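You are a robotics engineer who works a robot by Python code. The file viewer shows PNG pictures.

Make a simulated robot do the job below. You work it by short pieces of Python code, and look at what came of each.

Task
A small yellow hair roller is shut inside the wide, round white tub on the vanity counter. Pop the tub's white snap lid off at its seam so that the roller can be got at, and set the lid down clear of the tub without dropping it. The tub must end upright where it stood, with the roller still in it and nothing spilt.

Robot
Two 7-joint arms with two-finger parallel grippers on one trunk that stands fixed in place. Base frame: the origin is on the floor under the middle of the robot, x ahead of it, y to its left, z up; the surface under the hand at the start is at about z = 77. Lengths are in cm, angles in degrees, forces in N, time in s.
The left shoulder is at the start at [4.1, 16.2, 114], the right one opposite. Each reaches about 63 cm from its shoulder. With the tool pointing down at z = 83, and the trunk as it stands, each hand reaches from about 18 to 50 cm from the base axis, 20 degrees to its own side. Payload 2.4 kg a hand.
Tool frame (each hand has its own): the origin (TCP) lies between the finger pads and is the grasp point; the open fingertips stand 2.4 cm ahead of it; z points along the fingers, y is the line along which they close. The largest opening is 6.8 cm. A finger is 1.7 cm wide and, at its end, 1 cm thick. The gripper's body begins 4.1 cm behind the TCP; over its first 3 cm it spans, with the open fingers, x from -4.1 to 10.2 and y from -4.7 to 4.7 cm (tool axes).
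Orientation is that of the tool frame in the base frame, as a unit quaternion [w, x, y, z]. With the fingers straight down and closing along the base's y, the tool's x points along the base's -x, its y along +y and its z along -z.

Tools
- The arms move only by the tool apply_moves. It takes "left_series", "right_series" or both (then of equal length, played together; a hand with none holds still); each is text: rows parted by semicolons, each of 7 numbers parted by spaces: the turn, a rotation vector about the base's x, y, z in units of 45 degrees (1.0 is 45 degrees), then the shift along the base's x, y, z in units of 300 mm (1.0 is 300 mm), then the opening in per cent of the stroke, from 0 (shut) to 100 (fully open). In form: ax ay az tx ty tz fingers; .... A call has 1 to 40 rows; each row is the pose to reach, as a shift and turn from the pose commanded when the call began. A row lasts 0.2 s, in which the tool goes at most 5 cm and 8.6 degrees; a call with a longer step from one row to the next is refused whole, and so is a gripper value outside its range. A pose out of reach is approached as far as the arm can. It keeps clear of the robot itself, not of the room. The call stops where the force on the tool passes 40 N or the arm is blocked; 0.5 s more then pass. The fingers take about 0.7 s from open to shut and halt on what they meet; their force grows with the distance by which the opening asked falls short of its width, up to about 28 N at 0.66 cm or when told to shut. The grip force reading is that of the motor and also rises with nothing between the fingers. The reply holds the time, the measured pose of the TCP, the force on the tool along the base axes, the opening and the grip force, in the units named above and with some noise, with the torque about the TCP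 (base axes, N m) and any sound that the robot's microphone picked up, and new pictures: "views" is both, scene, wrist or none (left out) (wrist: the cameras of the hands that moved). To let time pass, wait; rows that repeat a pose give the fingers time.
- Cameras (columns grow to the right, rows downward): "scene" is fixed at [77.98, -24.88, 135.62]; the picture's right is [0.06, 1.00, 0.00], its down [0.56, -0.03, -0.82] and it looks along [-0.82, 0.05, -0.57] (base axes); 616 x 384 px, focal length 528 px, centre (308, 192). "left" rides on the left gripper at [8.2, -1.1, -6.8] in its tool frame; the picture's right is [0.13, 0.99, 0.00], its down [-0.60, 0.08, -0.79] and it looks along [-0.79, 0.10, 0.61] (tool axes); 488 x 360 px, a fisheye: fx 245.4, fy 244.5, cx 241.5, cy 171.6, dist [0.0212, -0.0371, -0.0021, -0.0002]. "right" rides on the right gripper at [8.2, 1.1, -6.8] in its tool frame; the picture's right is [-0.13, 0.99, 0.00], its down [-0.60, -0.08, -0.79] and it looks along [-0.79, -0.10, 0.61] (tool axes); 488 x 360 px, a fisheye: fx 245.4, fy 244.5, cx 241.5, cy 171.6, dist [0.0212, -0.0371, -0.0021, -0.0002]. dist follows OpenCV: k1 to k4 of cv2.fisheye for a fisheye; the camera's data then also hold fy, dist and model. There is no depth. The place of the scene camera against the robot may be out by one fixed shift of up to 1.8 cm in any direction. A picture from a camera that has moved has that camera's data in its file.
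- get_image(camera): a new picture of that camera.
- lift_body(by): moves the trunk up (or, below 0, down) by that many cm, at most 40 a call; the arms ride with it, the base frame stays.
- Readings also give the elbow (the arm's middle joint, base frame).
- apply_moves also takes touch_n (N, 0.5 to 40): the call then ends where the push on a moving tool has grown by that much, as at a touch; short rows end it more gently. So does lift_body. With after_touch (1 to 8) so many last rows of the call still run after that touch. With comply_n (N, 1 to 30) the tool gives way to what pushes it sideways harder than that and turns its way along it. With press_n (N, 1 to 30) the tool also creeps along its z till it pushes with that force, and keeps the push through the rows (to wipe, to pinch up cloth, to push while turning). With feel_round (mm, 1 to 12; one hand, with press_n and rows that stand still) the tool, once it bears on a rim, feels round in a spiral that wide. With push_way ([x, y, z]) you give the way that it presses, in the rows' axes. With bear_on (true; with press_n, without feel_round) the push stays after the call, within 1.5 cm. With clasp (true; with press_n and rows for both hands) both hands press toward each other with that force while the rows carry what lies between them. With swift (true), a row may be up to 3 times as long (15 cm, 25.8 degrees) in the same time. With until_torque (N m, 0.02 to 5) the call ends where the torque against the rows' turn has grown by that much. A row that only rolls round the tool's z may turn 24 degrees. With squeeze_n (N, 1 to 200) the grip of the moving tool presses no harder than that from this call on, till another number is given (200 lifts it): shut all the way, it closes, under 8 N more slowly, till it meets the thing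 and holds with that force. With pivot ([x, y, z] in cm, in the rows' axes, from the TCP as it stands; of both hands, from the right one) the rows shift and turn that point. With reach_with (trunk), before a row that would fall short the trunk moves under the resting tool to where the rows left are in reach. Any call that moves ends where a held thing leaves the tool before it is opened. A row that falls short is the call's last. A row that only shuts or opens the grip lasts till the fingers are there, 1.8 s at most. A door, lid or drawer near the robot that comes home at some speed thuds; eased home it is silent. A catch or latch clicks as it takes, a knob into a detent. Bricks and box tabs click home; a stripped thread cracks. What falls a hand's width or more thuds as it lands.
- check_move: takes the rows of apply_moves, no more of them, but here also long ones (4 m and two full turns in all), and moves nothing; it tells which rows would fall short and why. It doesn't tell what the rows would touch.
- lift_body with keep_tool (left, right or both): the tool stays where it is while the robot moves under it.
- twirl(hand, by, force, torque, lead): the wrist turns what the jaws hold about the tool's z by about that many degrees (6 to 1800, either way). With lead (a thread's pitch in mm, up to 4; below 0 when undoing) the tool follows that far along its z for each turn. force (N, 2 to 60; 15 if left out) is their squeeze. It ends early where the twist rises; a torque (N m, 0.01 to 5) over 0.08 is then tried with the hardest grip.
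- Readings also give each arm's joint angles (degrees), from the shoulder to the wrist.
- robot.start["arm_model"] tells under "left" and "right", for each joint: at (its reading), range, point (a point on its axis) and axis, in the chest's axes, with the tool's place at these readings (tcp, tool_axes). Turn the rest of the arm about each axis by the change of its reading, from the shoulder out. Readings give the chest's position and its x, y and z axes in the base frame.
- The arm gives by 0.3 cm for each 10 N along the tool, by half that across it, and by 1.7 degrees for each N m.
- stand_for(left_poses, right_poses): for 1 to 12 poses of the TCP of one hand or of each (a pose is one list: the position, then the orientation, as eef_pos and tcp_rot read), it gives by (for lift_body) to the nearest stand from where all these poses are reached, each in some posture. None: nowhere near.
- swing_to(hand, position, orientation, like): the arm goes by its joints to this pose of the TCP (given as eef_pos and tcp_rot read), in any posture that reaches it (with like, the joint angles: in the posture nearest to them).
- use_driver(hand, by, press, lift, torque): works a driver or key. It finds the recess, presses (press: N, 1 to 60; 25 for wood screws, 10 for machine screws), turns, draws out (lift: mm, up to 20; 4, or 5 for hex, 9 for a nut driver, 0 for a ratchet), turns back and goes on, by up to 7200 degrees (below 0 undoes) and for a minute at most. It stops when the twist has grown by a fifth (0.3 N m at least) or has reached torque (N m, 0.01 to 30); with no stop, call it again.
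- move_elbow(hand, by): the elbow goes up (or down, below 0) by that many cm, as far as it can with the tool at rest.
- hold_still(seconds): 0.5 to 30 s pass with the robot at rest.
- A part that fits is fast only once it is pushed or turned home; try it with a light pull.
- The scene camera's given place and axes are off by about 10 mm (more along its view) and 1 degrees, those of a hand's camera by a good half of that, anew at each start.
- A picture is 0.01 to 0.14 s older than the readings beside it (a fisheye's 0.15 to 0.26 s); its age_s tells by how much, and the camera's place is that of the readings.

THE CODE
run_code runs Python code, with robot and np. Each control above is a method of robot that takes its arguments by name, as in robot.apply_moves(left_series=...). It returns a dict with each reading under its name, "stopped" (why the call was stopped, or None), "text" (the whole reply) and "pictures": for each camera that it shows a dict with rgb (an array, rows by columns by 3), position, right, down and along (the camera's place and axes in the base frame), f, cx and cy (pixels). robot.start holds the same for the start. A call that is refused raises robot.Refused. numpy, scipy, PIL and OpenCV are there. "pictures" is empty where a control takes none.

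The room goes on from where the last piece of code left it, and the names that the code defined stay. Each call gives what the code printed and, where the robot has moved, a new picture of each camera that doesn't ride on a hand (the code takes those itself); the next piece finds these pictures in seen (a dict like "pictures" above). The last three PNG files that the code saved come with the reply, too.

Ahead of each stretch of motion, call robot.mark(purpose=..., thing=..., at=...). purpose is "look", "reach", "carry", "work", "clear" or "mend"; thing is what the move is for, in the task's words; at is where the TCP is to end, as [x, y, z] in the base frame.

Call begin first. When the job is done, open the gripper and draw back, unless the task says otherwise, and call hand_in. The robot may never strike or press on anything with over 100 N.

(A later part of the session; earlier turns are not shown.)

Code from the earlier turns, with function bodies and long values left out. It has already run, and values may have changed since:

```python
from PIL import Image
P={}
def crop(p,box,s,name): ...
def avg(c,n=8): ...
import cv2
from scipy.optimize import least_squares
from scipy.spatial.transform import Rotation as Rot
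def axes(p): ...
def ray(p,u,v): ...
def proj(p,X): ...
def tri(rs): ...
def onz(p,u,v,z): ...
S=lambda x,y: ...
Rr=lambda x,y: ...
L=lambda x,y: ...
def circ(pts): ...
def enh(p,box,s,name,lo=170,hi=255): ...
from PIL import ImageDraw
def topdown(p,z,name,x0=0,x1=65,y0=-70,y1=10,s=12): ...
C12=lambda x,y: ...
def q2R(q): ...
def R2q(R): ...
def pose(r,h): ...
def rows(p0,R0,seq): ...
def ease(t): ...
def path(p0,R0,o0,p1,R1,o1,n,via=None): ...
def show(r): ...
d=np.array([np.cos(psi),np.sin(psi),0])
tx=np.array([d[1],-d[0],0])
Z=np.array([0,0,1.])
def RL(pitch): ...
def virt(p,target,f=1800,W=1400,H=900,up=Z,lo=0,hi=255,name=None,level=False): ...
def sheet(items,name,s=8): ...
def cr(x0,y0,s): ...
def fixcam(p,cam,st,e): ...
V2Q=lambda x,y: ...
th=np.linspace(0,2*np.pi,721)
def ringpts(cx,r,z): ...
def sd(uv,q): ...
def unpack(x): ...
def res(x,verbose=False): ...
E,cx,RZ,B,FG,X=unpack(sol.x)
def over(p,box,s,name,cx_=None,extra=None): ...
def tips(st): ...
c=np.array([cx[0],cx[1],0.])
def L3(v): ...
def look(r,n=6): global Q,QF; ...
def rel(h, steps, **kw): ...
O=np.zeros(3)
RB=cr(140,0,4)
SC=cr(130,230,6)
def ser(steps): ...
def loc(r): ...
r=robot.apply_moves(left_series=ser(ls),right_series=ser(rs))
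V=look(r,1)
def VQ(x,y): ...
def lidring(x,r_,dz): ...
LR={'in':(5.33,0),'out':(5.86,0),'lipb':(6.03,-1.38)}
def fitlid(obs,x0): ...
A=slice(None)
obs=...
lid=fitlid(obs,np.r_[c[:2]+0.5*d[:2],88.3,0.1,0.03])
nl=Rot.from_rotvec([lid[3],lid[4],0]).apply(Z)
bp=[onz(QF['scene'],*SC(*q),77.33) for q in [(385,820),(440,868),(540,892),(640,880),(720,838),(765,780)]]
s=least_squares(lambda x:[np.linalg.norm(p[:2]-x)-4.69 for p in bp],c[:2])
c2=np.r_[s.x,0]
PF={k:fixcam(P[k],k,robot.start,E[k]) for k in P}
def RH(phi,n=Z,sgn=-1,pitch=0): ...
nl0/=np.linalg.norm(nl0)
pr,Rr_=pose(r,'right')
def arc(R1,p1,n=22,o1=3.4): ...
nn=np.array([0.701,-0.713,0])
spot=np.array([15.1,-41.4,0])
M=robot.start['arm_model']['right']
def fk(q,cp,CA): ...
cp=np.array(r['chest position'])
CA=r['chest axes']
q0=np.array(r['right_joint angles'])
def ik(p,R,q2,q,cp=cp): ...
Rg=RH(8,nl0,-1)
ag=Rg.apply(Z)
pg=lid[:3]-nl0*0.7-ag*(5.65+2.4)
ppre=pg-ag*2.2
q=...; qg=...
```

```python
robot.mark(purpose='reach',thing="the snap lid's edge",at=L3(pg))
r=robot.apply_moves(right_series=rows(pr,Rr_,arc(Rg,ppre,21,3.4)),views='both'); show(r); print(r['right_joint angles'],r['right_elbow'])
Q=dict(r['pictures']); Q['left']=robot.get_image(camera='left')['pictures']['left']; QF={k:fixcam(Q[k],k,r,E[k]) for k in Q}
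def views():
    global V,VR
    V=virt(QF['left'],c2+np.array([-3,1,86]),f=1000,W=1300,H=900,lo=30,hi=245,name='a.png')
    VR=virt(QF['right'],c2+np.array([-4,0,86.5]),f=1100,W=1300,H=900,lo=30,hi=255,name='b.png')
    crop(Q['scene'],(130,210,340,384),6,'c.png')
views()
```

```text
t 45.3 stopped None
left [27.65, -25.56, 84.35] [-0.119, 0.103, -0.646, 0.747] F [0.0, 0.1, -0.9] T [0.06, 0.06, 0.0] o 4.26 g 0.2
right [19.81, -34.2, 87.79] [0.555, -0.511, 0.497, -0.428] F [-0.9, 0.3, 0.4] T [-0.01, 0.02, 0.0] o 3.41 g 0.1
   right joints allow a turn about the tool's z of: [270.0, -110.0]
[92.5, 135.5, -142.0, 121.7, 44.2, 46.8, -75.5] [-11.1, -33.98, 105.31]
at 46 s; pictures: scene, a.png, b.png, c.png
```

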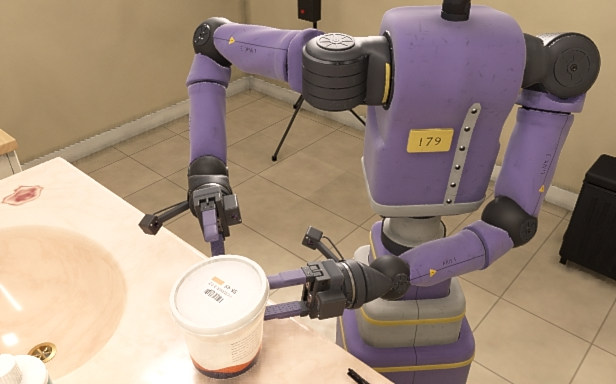

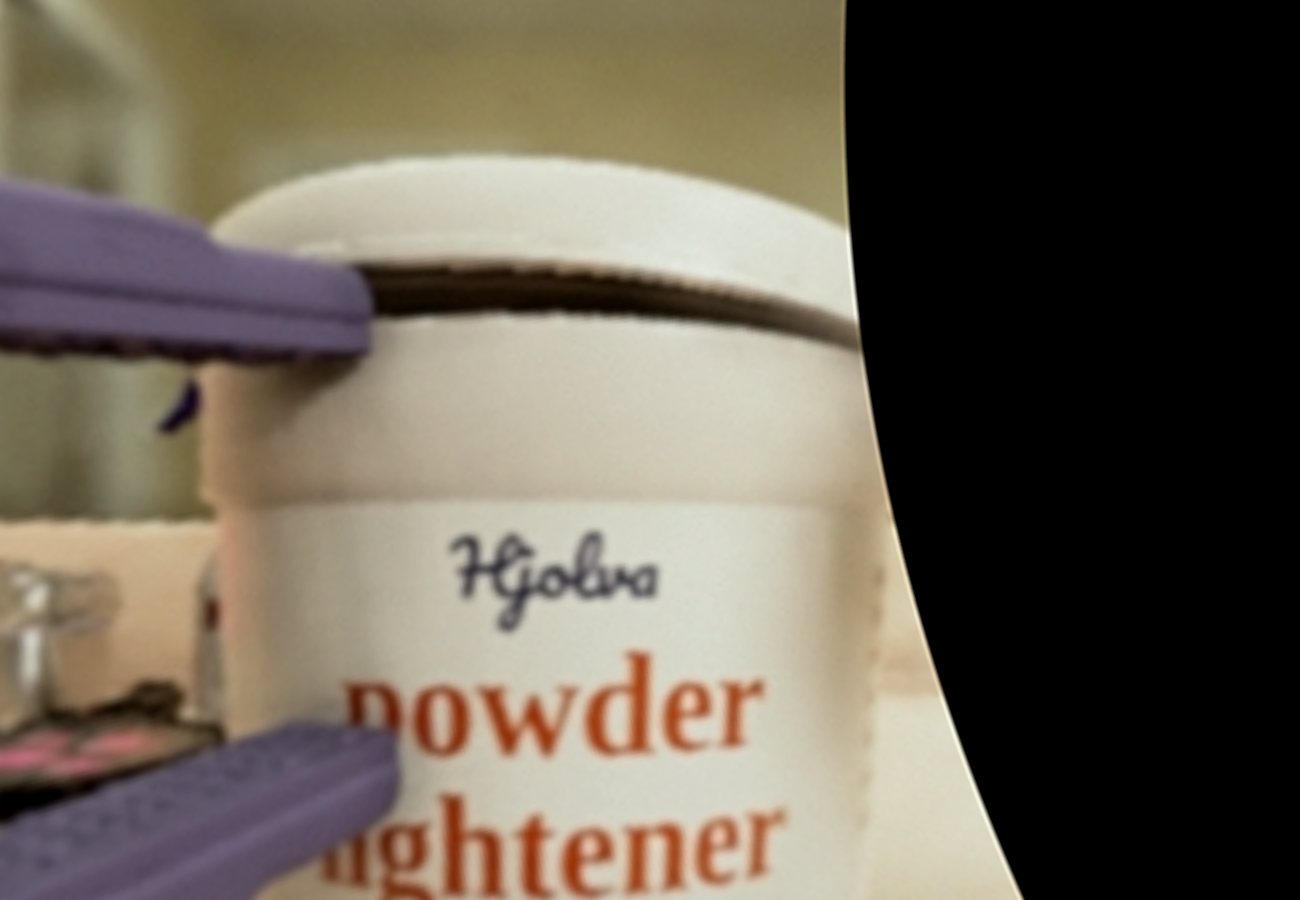

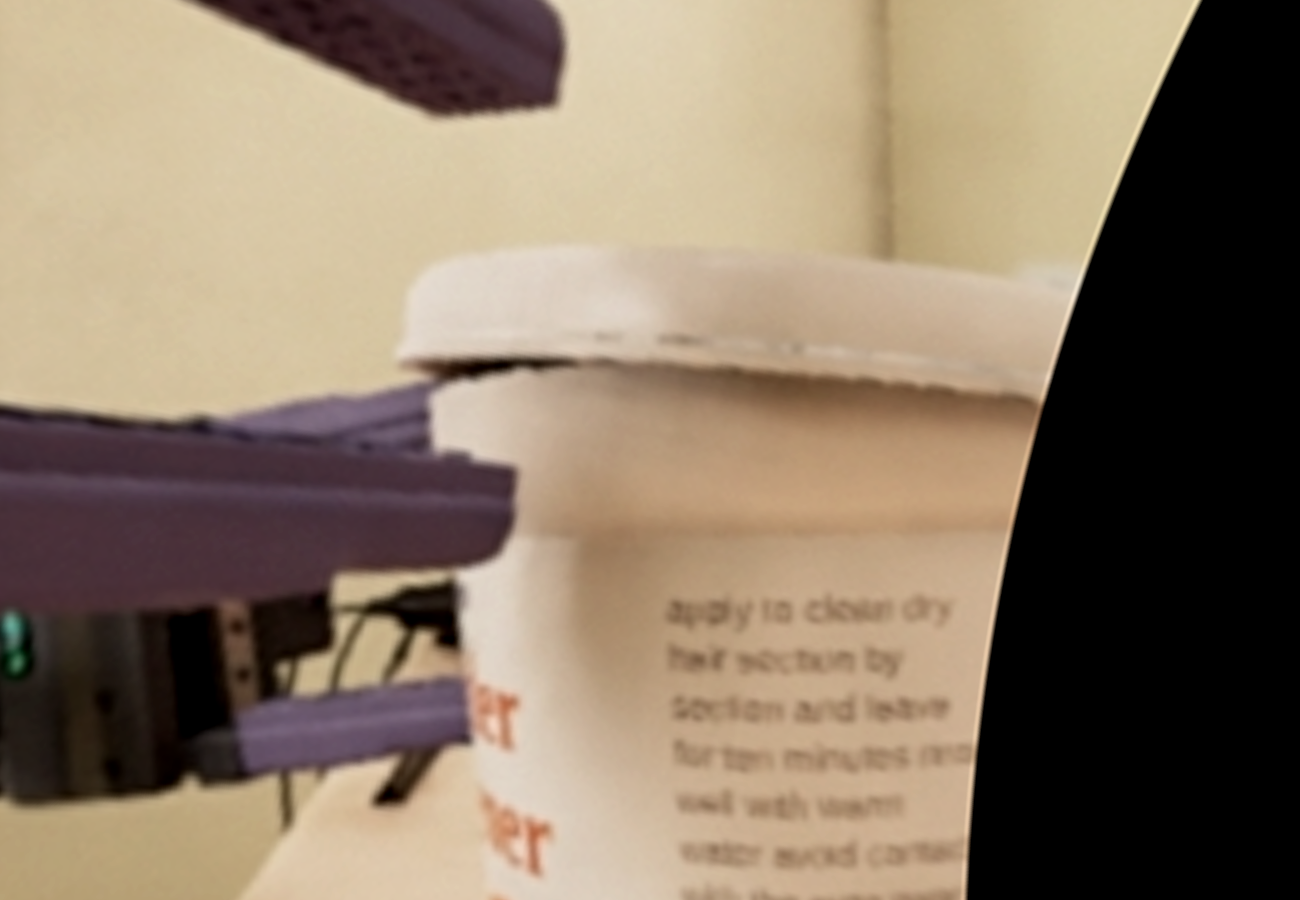

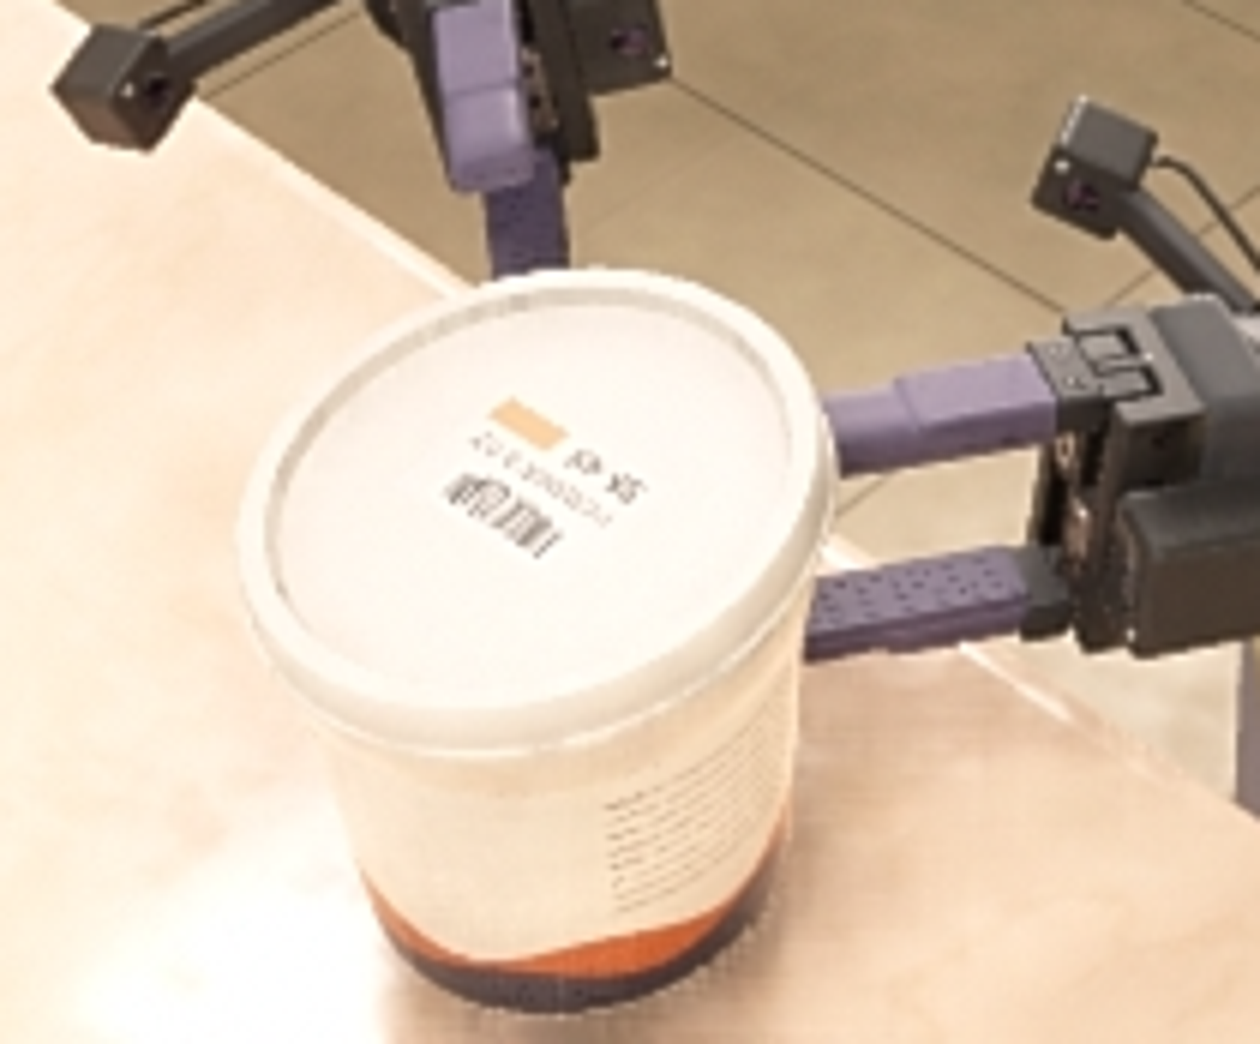

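```python
def VQR(x,y): return tuple(proj(QF['right'],VR['position']+ray(VR,x,y)[1]*10)[0])
SC2=cr(130,210,6)
obs=[(QF['scene'],'in',[SC2(*q) for q in [(265,530),(320,403),(420,323),(560,287),(690,303),(770,372),(792,460),(740,580),(620,668),(470,686),(340,650)]],A),
(QF['scene'],'out',[SC2(*q) for q in [(237,540),(300,390),(400,315),(480,281),(600,268),(700,287),(790,352)]],A),
(QF['right'],'lipb',[VQR(*q) for q in [(410,367),(480,362),(580,362),(680,364),(800,372),(920,385),(1030,401)]],slice(310,560)),
(QF['right'],'out',[VQR(*q) for q in [(425,268),(480,252),(580,245),(700,248),(850,258),(980,275)]],slice(310,580)),
(QF['left'],'lipb',[VQ(*q) for q in [(370,264),(480,262),(580,264),(700,284),(800,304)]],slice(150,400)),
(QF['left'],'out',[VQ(*q) for q in [(270,190),(380,161),(500,154),(650,170),(800,213)]],slice(130,400))]
lid=fitlid(obs,lid); nl=Rot.from_rotvec([lid[3],lid[4],0]).apply(Z)
print(lid,np.degrees([nl@d,nl@tx]))
pr,Rr_=pose(r,'right')
print('lid mid in tool',Rr_.inv().apply(lid[:3]-nl*0.69-pr),'normal',Rr_.inv().apply(nl))
for q in [(396,360),(428,400),(435,450),(458,600),(482,800)]:
    oo,dd=ray(VR,*q); t=((c2[:2]-oo[:2])@dd[:2])/(dd[:2]@dd[:2]); Xs=oo+t*dd; print(q,np.linalg.norm((Xs-c2)[:2]),Xs[2])
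print(proj(VR,tips(r)[4:])); print((proj(QF['scene'],tips(r)[4:])+.5-[130,210])*6)
print(Rr_.inv().apply(Q['right']['position']-pr))
im=Image.fromarray(VR['rgb']); dr=ImageDraw.Draw(im)
for k in('out','lipb'):
    for u,v in proj(VR,lidring(lid,*LR[k])[::8]): dr.ellipse([u-2,v-2,u+2,v+2],fill=(255,0,0))
im.save('b.png')
```

```text
rms 1.0615272536348581 [ 0.4 -0.1  0.4 -0.   0.5 -0.2 -0.1  0.5  1.1 -0.8 -0.6  0.7  0.6  0.3
  0.5  0.1  0.2  0.3 -1.8 -0.5 -0.1 -0.5 -0.5 -0.1  0.3 -3.9 -2.5 -1.1
  0.1  0.6  1.  -0.5  0.5  0.3  1.9  1.4  0.1 -0.3 -0.   1.2  2.4]
[ 30.02 -32.86  88.5    0.08   0.06] [ 5.35 -1.61]
lid mid in tool [ 0.04 -0.2  10.27] normal [-0.03 -1.    0.03]
(396, 360) 6.474352841280001 87.94392578200437
(428, 400) 5.997072339897895 87.37422373443167
(435, 450) 5.8842122070448575 86.62038079993744
(458, 600) 5.516211864778724 84.35034005267586
(482, 800) 5.12704384782306 81.32037643552219
[[438.29 143.38]
 [402.54 465.37]
 [561.32 133.35]
 [523.43 480.21]]
[[536.49 183.94]
 [568.34 294.15]
 [464.86 199.74]
 [498.81 309.73]]
[ 8.27  0.99 -6.77]
at 46 s; pictures: b.png
```

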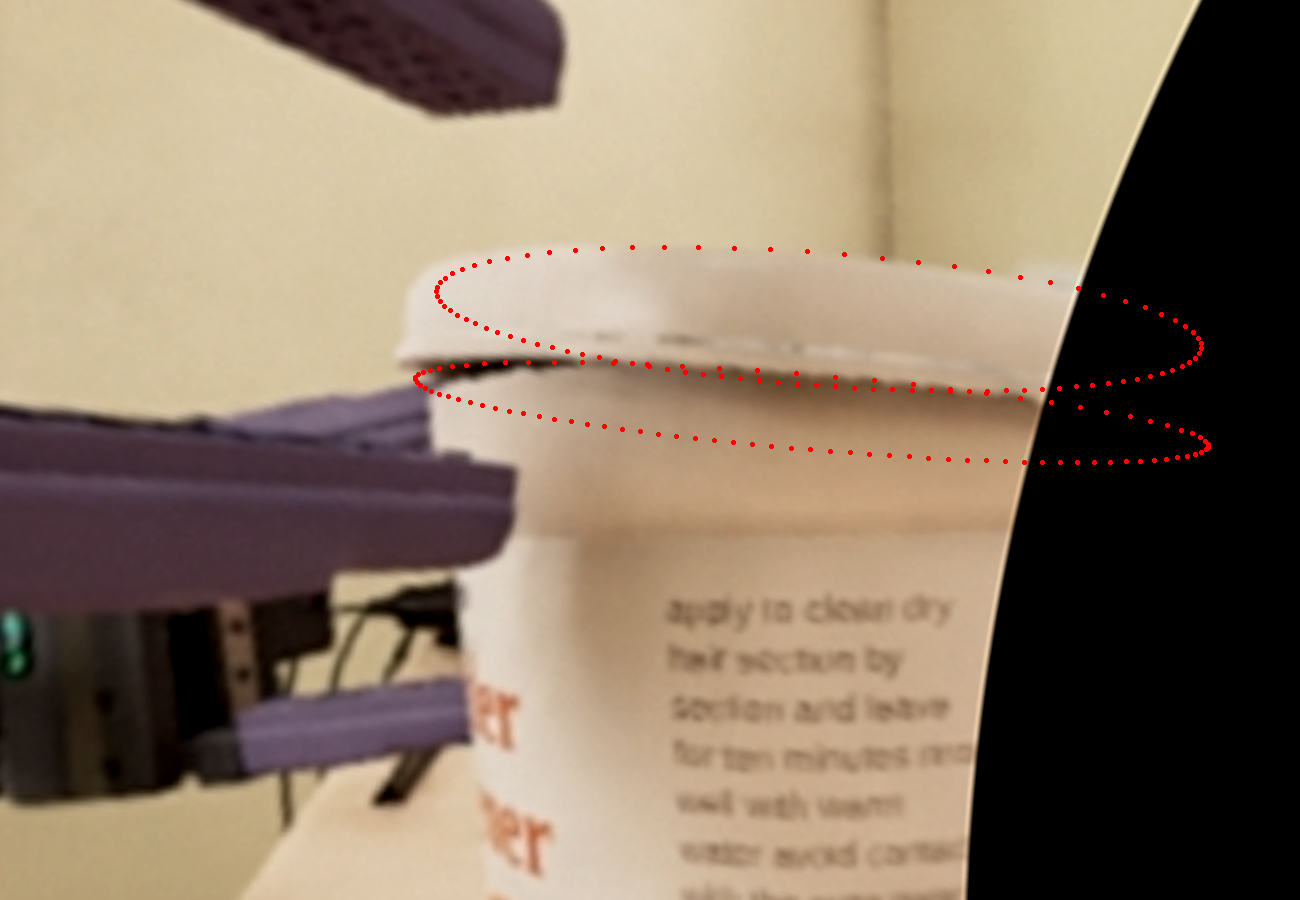

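```python
ag=Rr_.apply(Z); xg=Rr_.apply([1,0,0]); Qold=Q
rv=np.degrees(np.cross(-Rr_.apply([0,1,0]),nl))*0.7
r=rel('right',[((ag*2.0+Z*0.2)*s,rv*s,3.4-1.0*s) for s in [0.12,0.35,0.62,0.84,0.95,1]],views='both'); show(r)
def grab():
    global Q,QF
    Q=dict(r['pictures'])
    for k in P:
        if k not in Q: Q[k]=robot.get_image(camera=k)['pictures'][k]
    QF={k:fixcam(Q[k],k,r,E[k]) for k in Q}
grab(); views()
def shift(a,b,box):
    g=lambda p:cv2.cvtColor(p['rgb'],cv2.COLOR_RGB2GRAY)[box[1]:box[3],box[0]:box[2]].astype(np.float32)
    return cv2.findTransformECC(g(a),g(b),np.eye(2,3,dtype=np.float32),cv2.MOTION_TRANSLATION)[1][:,2]
print('tub shift px',shift(Qold['left'],Q['left'],(250,30,320,110)),shift(Qold['scene'],Q['scene'],(190,350,260,382)))
```

```text
t 50.4 stopped None
left [27.65, -25.56, 84.35] [-0.119, 0.103, -0.646, 0.747] F [0.5, -0.8, 0.3] T [0.1, -0.02, -0.03] o 4.26 g 0.0
right [21.69, -34.07, 87.89] [0.547, -0.519, 0.497, -0.429] F [0.5, 0.1, 0.8] T [0.0, -0.03, -0.05] o 2.39 g 0.0
   right joints allow a turn about the tool's z of: [270.0, -120.0]
tub shift px [0.01 0.02] [-0.01  0.  ]
at 52 s; pictures: scene, a.png, b.png, c.png
```

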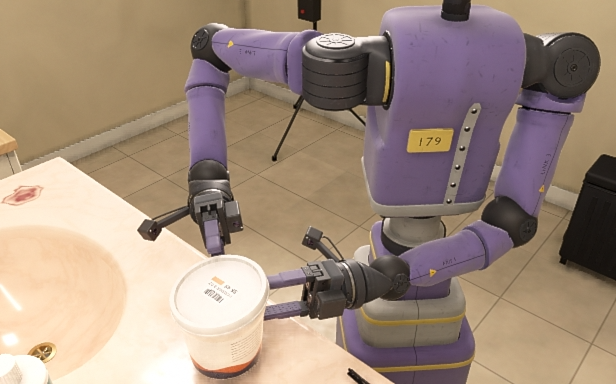

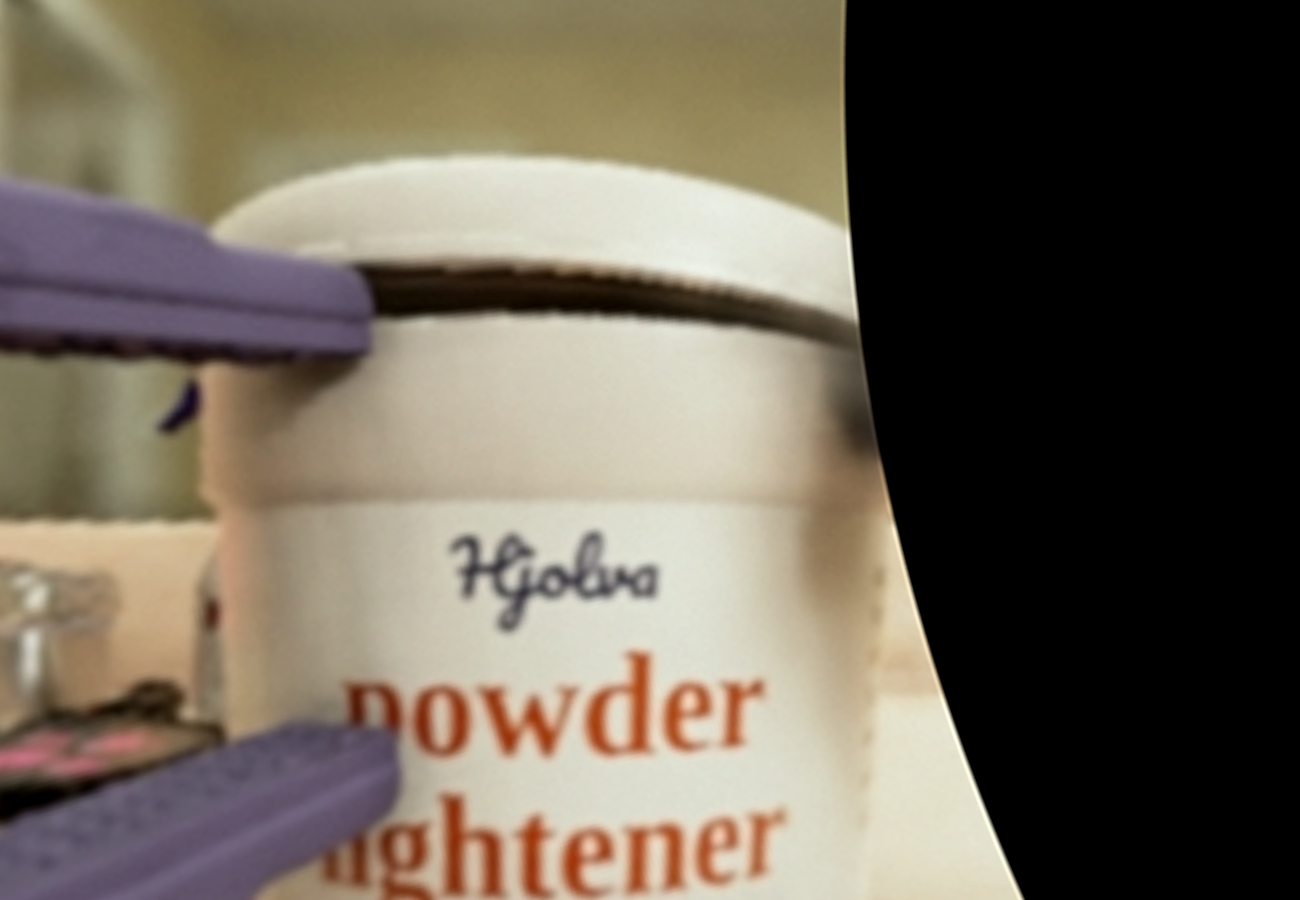

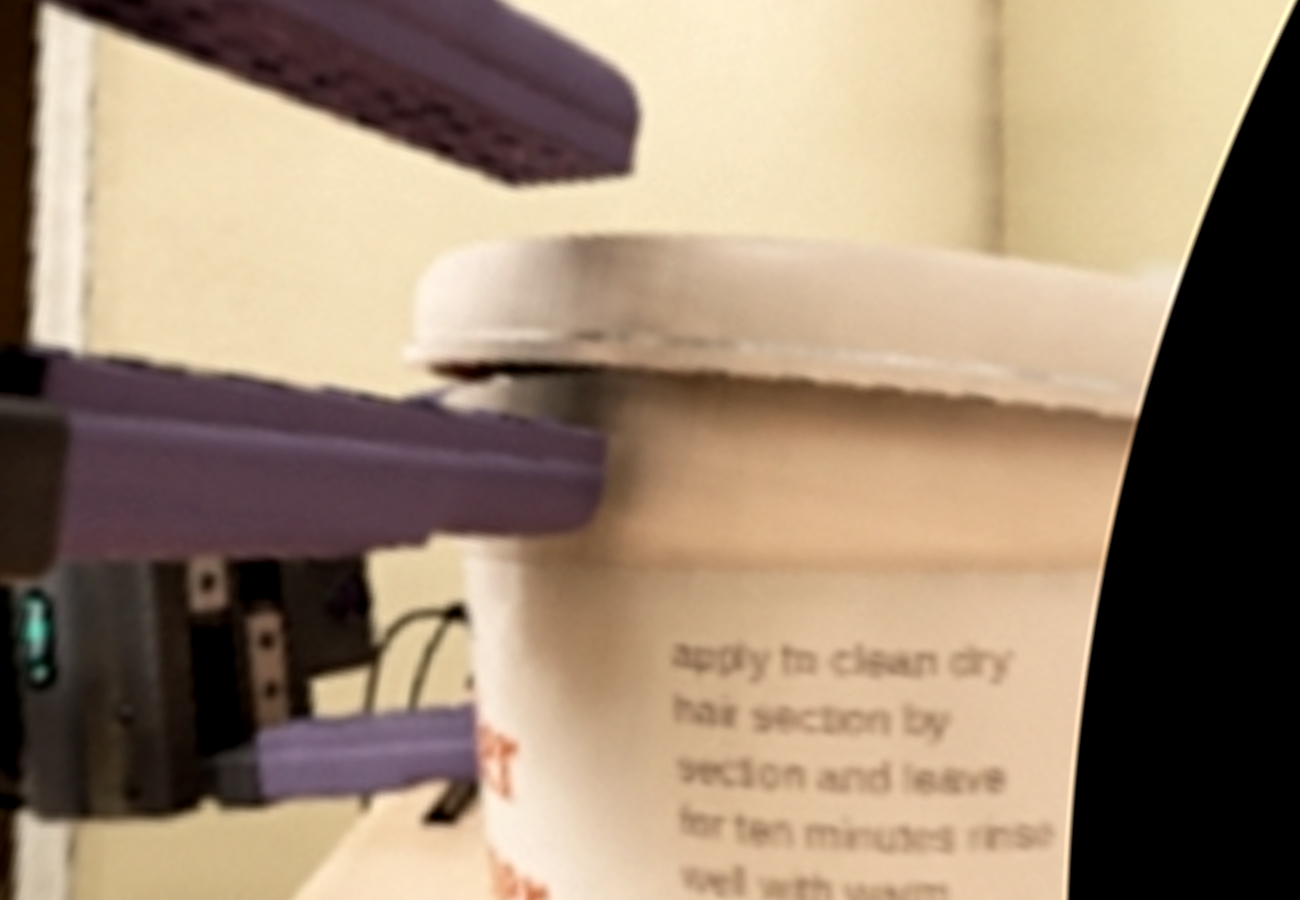

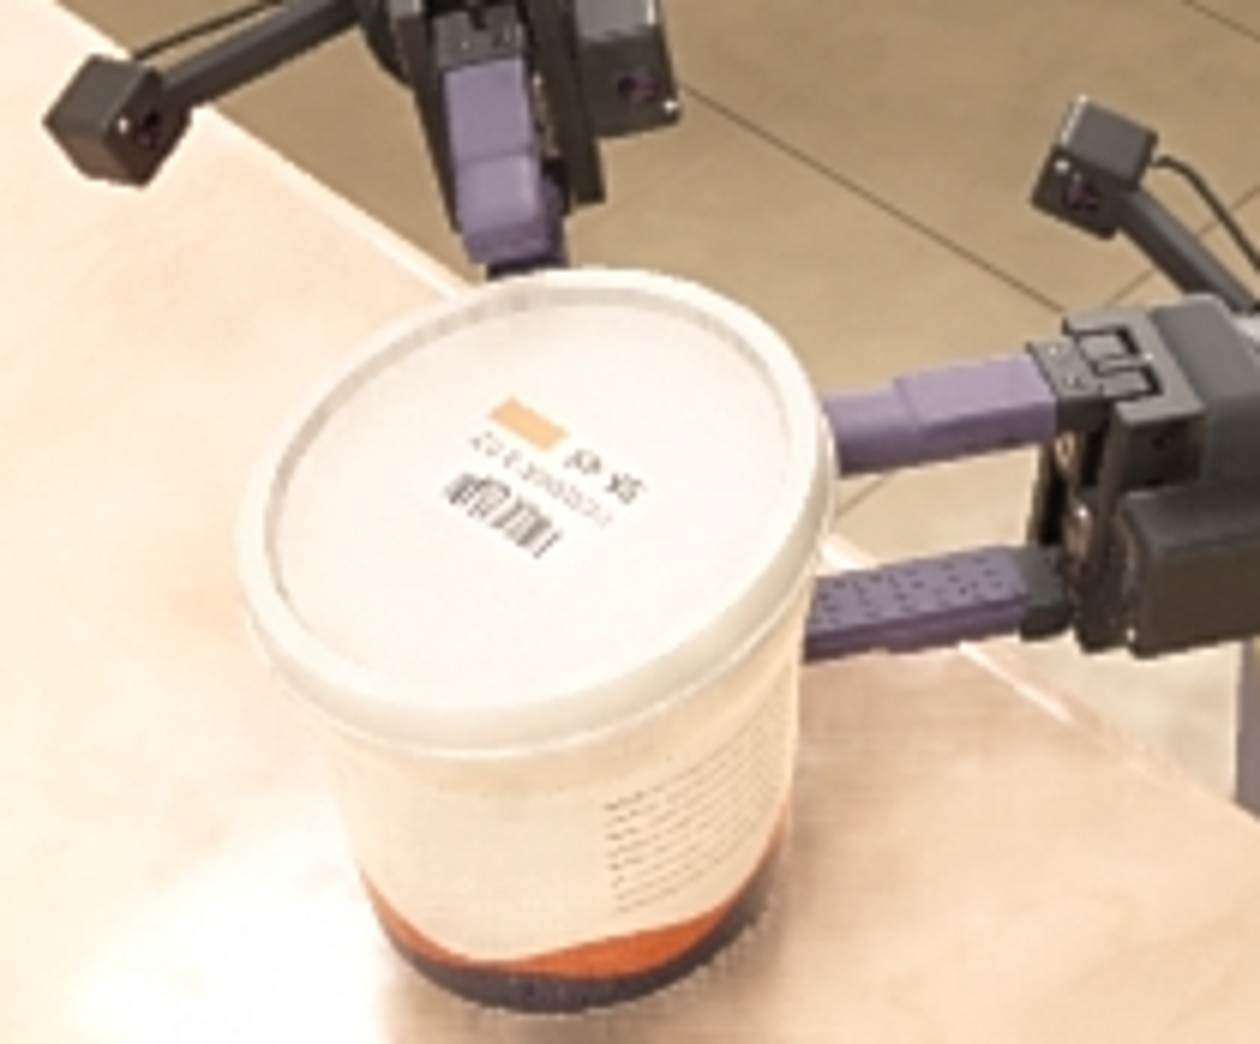

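```python
r=rel('right',[((ag*0.38+Z*0.04)*s,O,2.05) for s in [0.4,0.8,1]],views='both'); show(r)
grab(); views()
print('tub shift px',shift(Qold['left'],Q['left'],(250,30,320,110)),shift(Qold['scene'],Q['scene'],(190,350,260,382)),'lid',shift(Qold['scene'],Q['scene'],(195,272,245,310)))
```

```text
t 54.9 stopped None
left [27.65, -25.57, 84.35] [-0.119, 0.103, -0.646, 0.747] F [-0.4, 0.0, 0.4] T [0.06, 0.04, 0.0] o 4.26 g 0.1
right [21.97, -33.87, 88.01] [0.546, -0.521, 0.496, -0.429] F [-0.1, 0.6, 0.3] T [0.0, -0.01, 0.03] o 2.04 g 0.1
   right joints allow a turn about the tool's z of: [270.0, -120.0]
tub shift px [-0.01 -0.05] [0.07 0.15] lid [0.03 0.1 ]
at 56 s; pictures: scene, a.png, b.png, c.png
```

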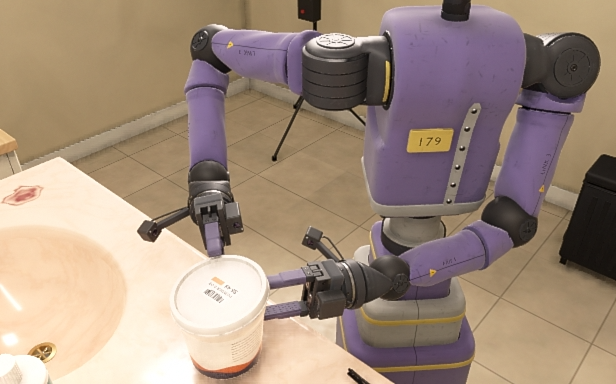

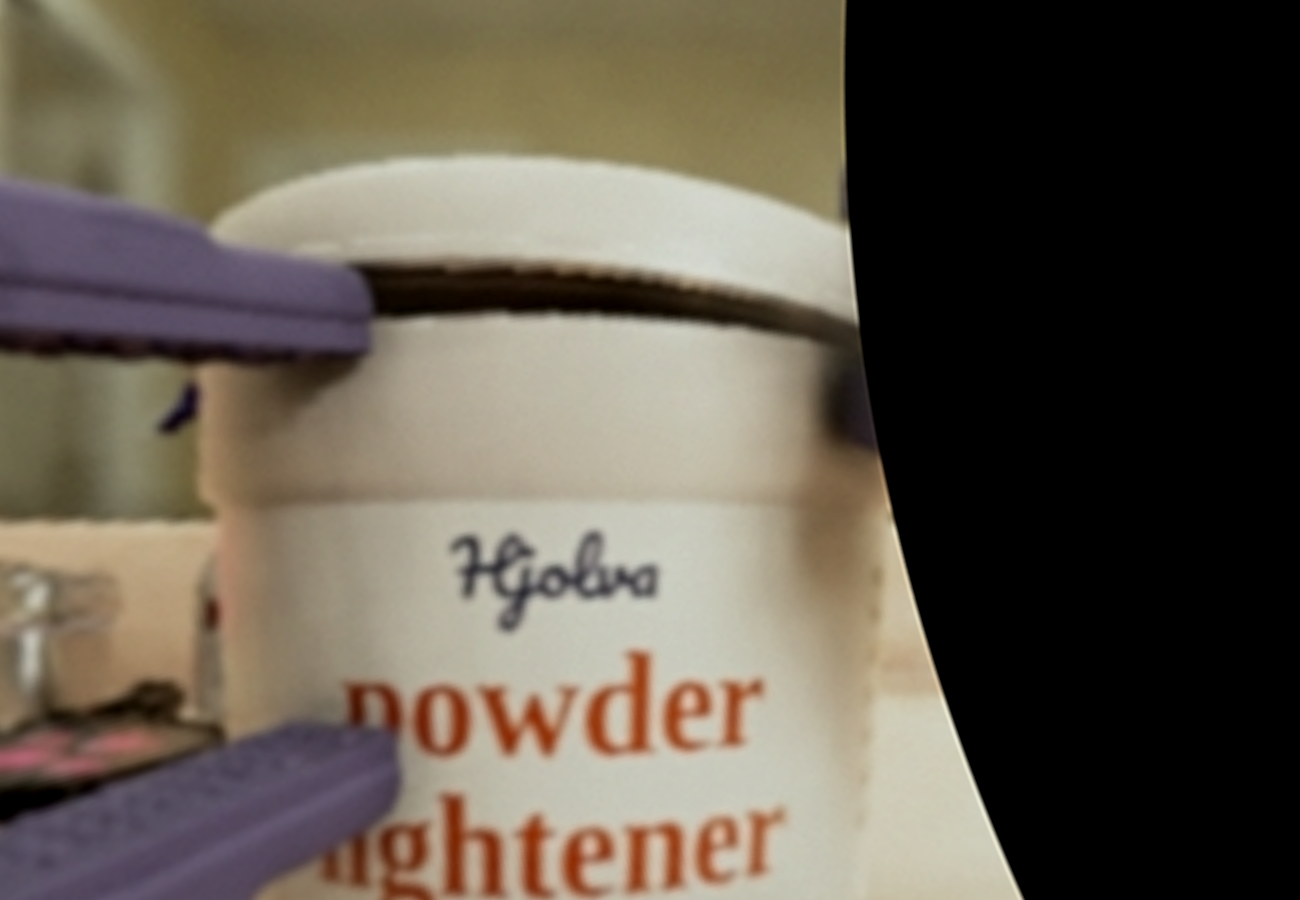

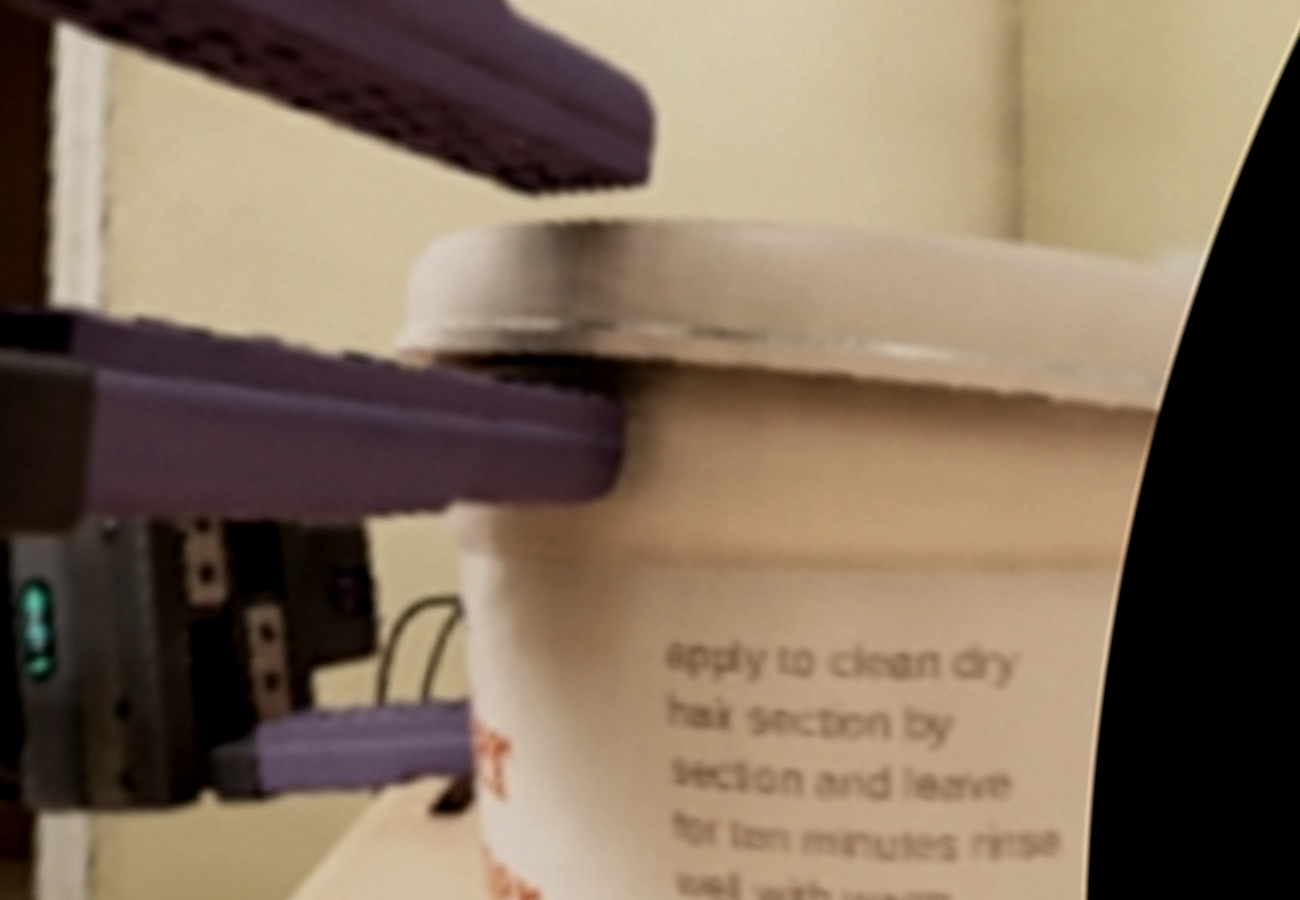

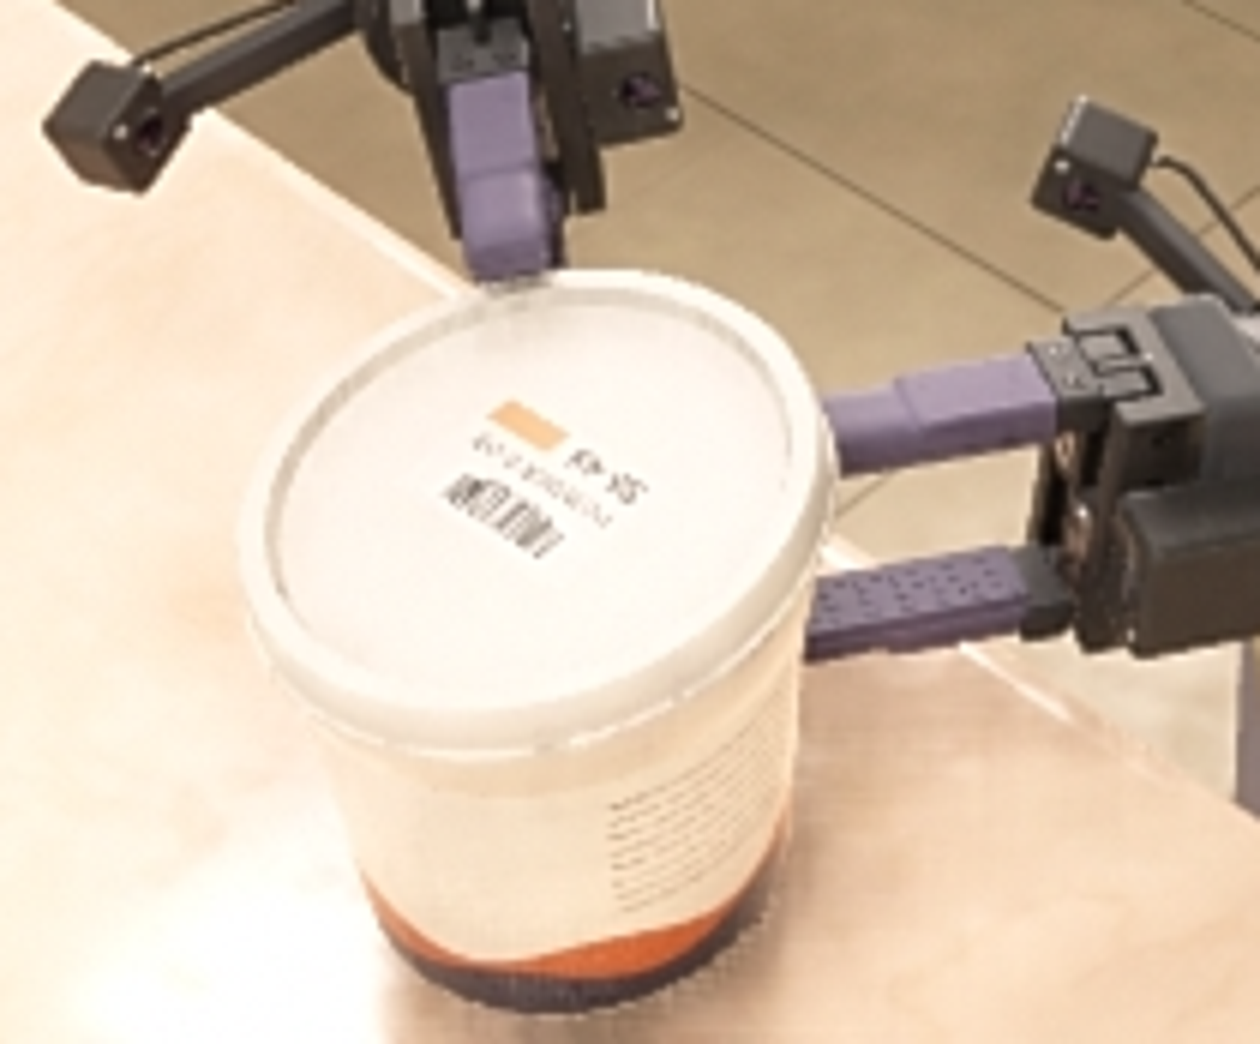

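```python
r=rel('right',[(Z*0.08,O,0)]*5,squeeze_n=14,views='both'); show(r)
grab(); views()
```

```text
t 60.1 stopped None
left [27.65, -25.56, 84.35] [-0.119, 0.103, -0.645, 0.748] F [0.7, 0.1, -0.6] T [0.02, 0.01, 0.0] o 4.26 g 0.1
right [21.97, -33.86, 88.03] [0.545, -0.521, 0.498, -0.428] F [0.0, -0.3, 0.1] T [0.02, 0.0, -0.01] o 1.27 g 12.9
   right joints allow a turn about the tool's z of: [270.0, -120.0]
at 61 s; pictures: scene, a.png, b.png, c.png
```

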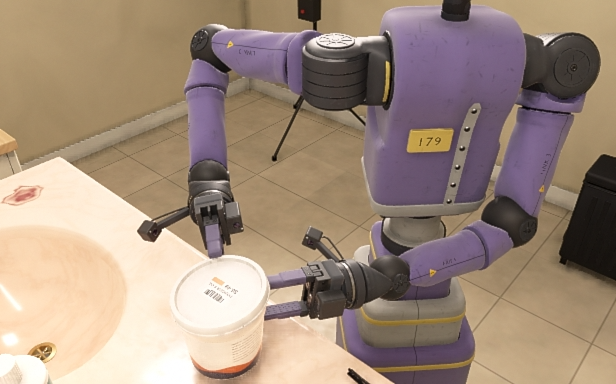

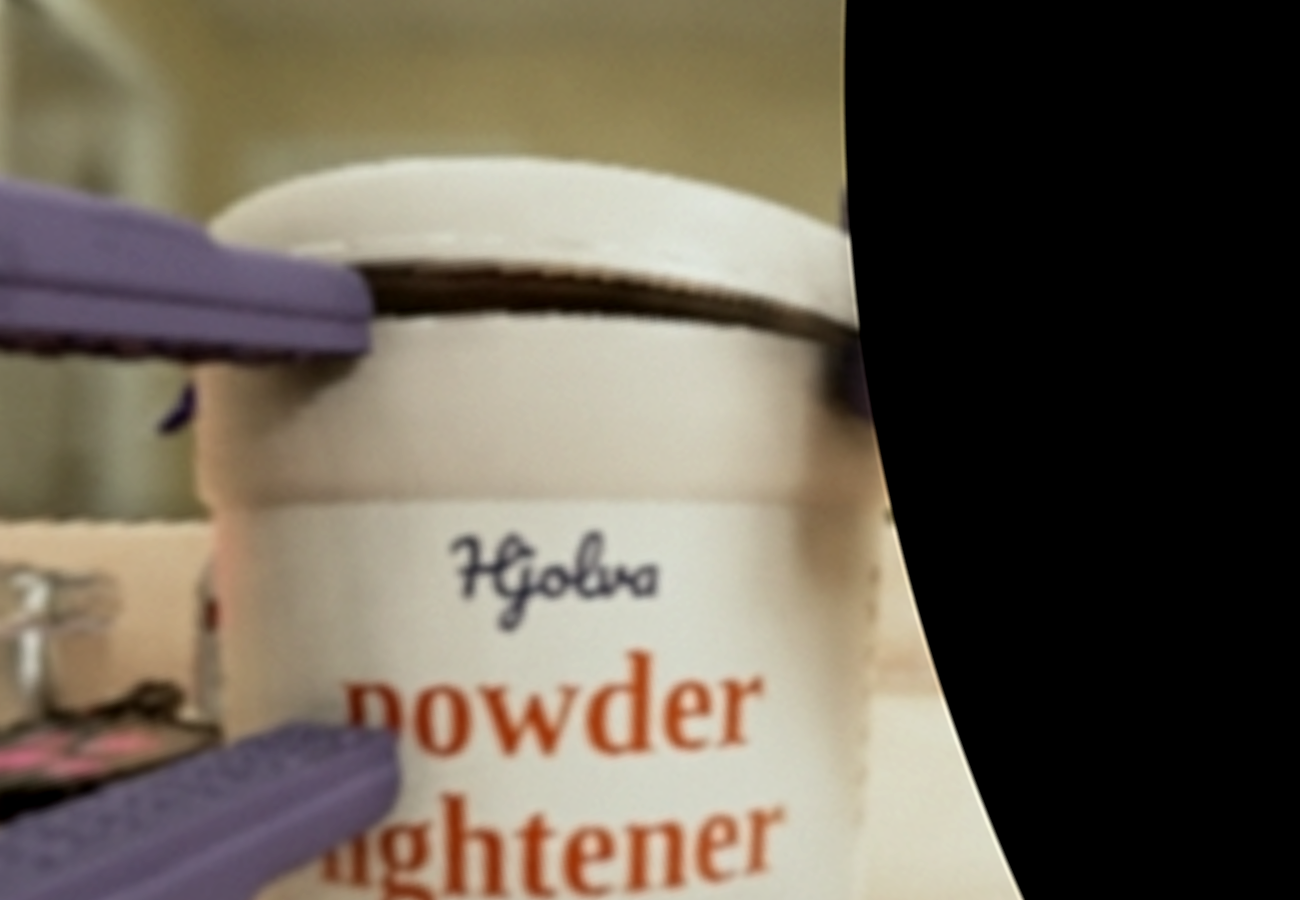

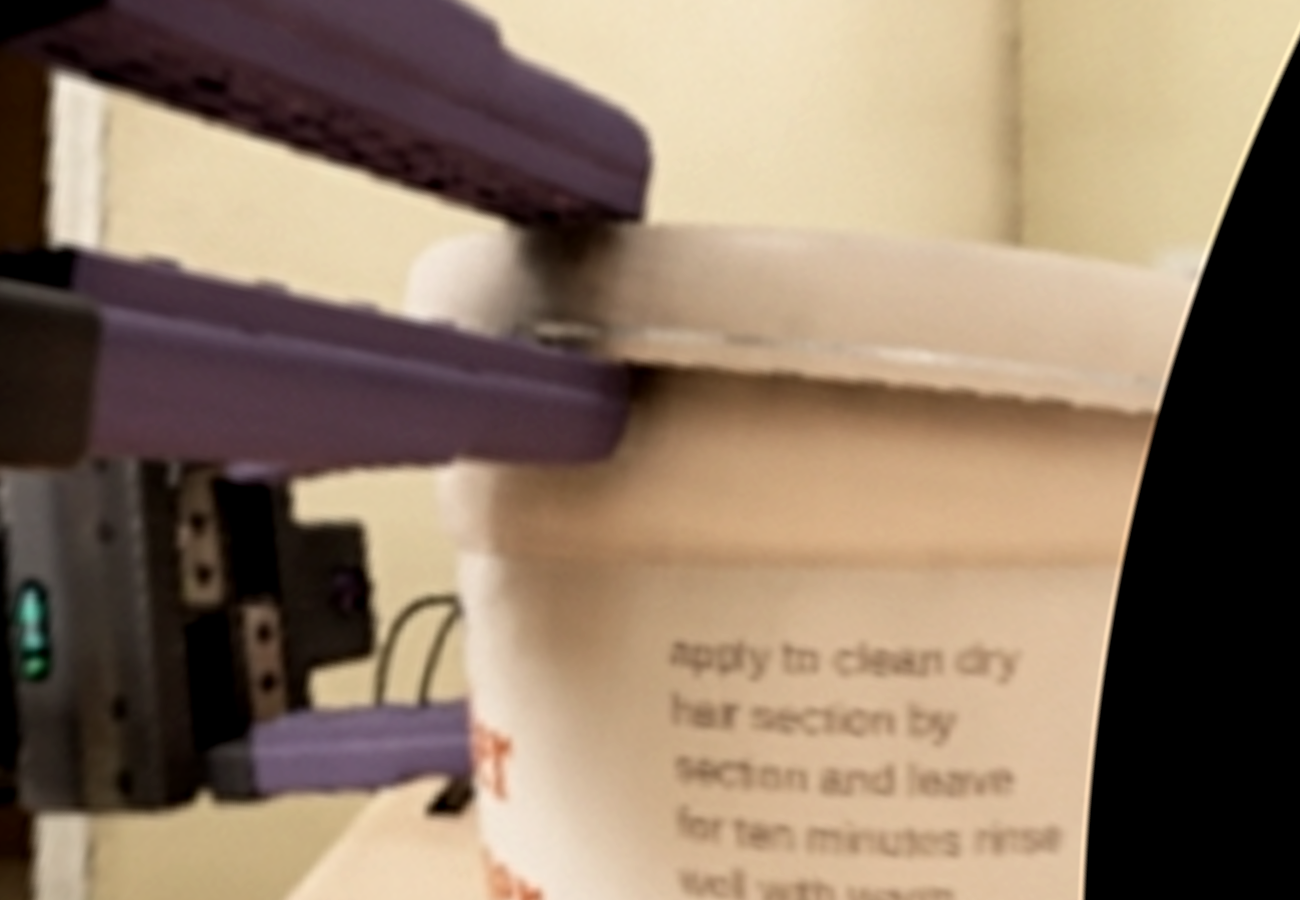

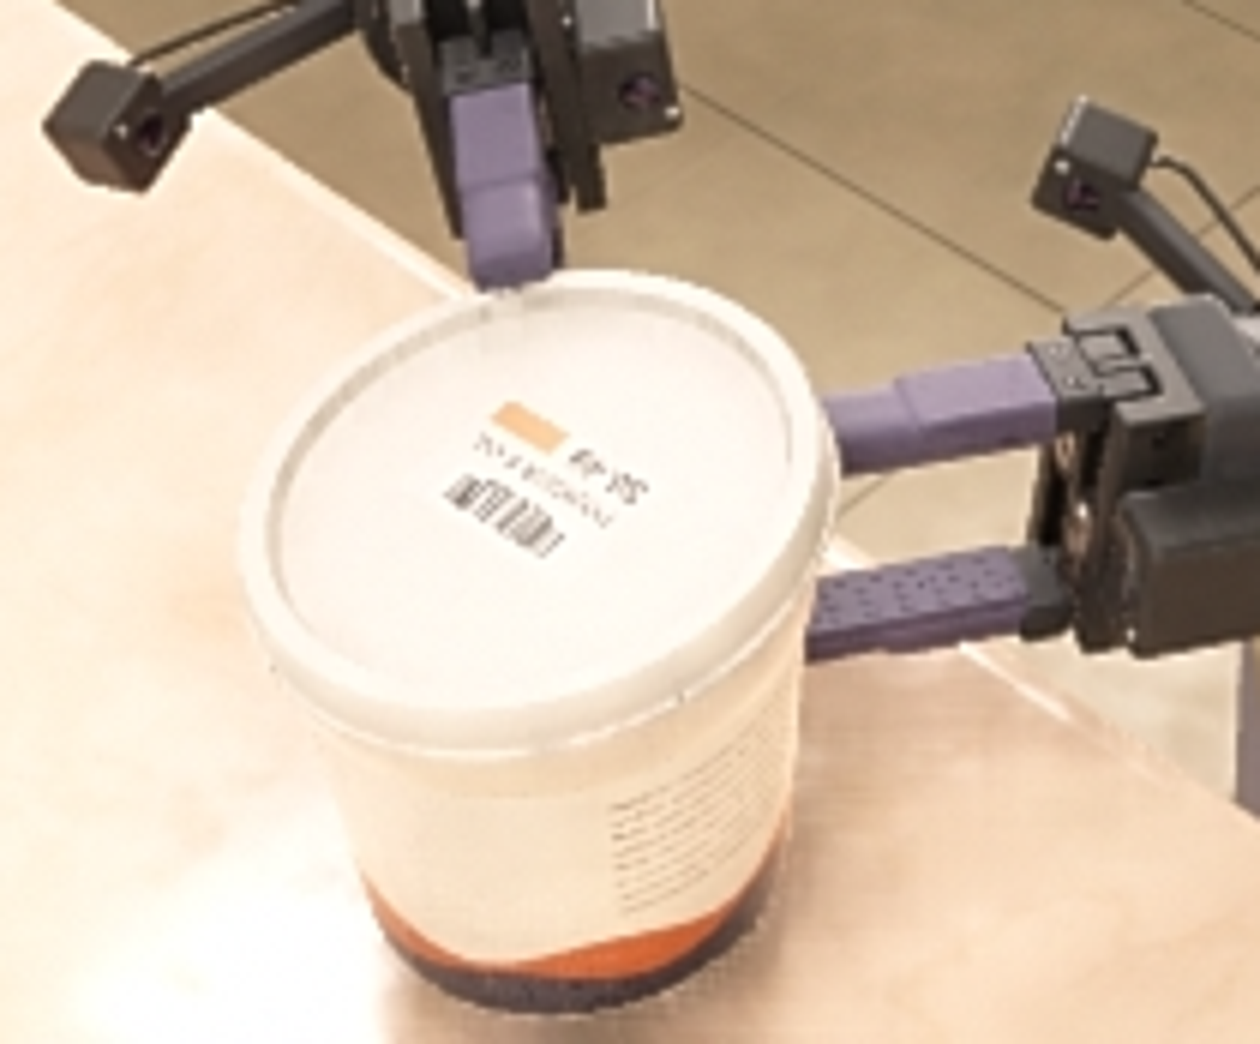

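```python
pr,Rr_=pose(r,'right'); rv=np.degrees(np.cross(-Rr_.apply([0,1,0]),Z)); Qg=Q
robot.mark(purpose='carry',thing="the snap lid",at=L3(pr+Z*2.6))
r=rel('right',[((Z*2.6+d*0.1)*s,rv*min(1,s*1.5),0) for s in [0.04,0.12,0.25,0.42,0.62,0.82,0.95,1]],views='both'); show(r)
grab(); views(); print(r['right_joint angles'])
```

```text
t 64.0 stopped None
left [27.64, -25.56, 84.37] [-0.119, 0.103, -0.645, 0.748] F [0.9, 0.2, 0.4] T [-0.01, 0.03, 0.01] o 4.26 g 0.2
right [22.22, -34.02, 90.63] [0.535, -0.533, 0.463, -0.464] F [-0.7, 0.1, -1.1] T [-0.01, 0.0, 0.0] o 1.27 g 12.8
   right joints allow a turn about the tool's z of: [270.0, -110.0]
[90.5, 135.1, -134.1, 127.5, 49.8, 41.1, -83.1]
at 65 s; pictures: scene, a.png, b.png, c.png
```

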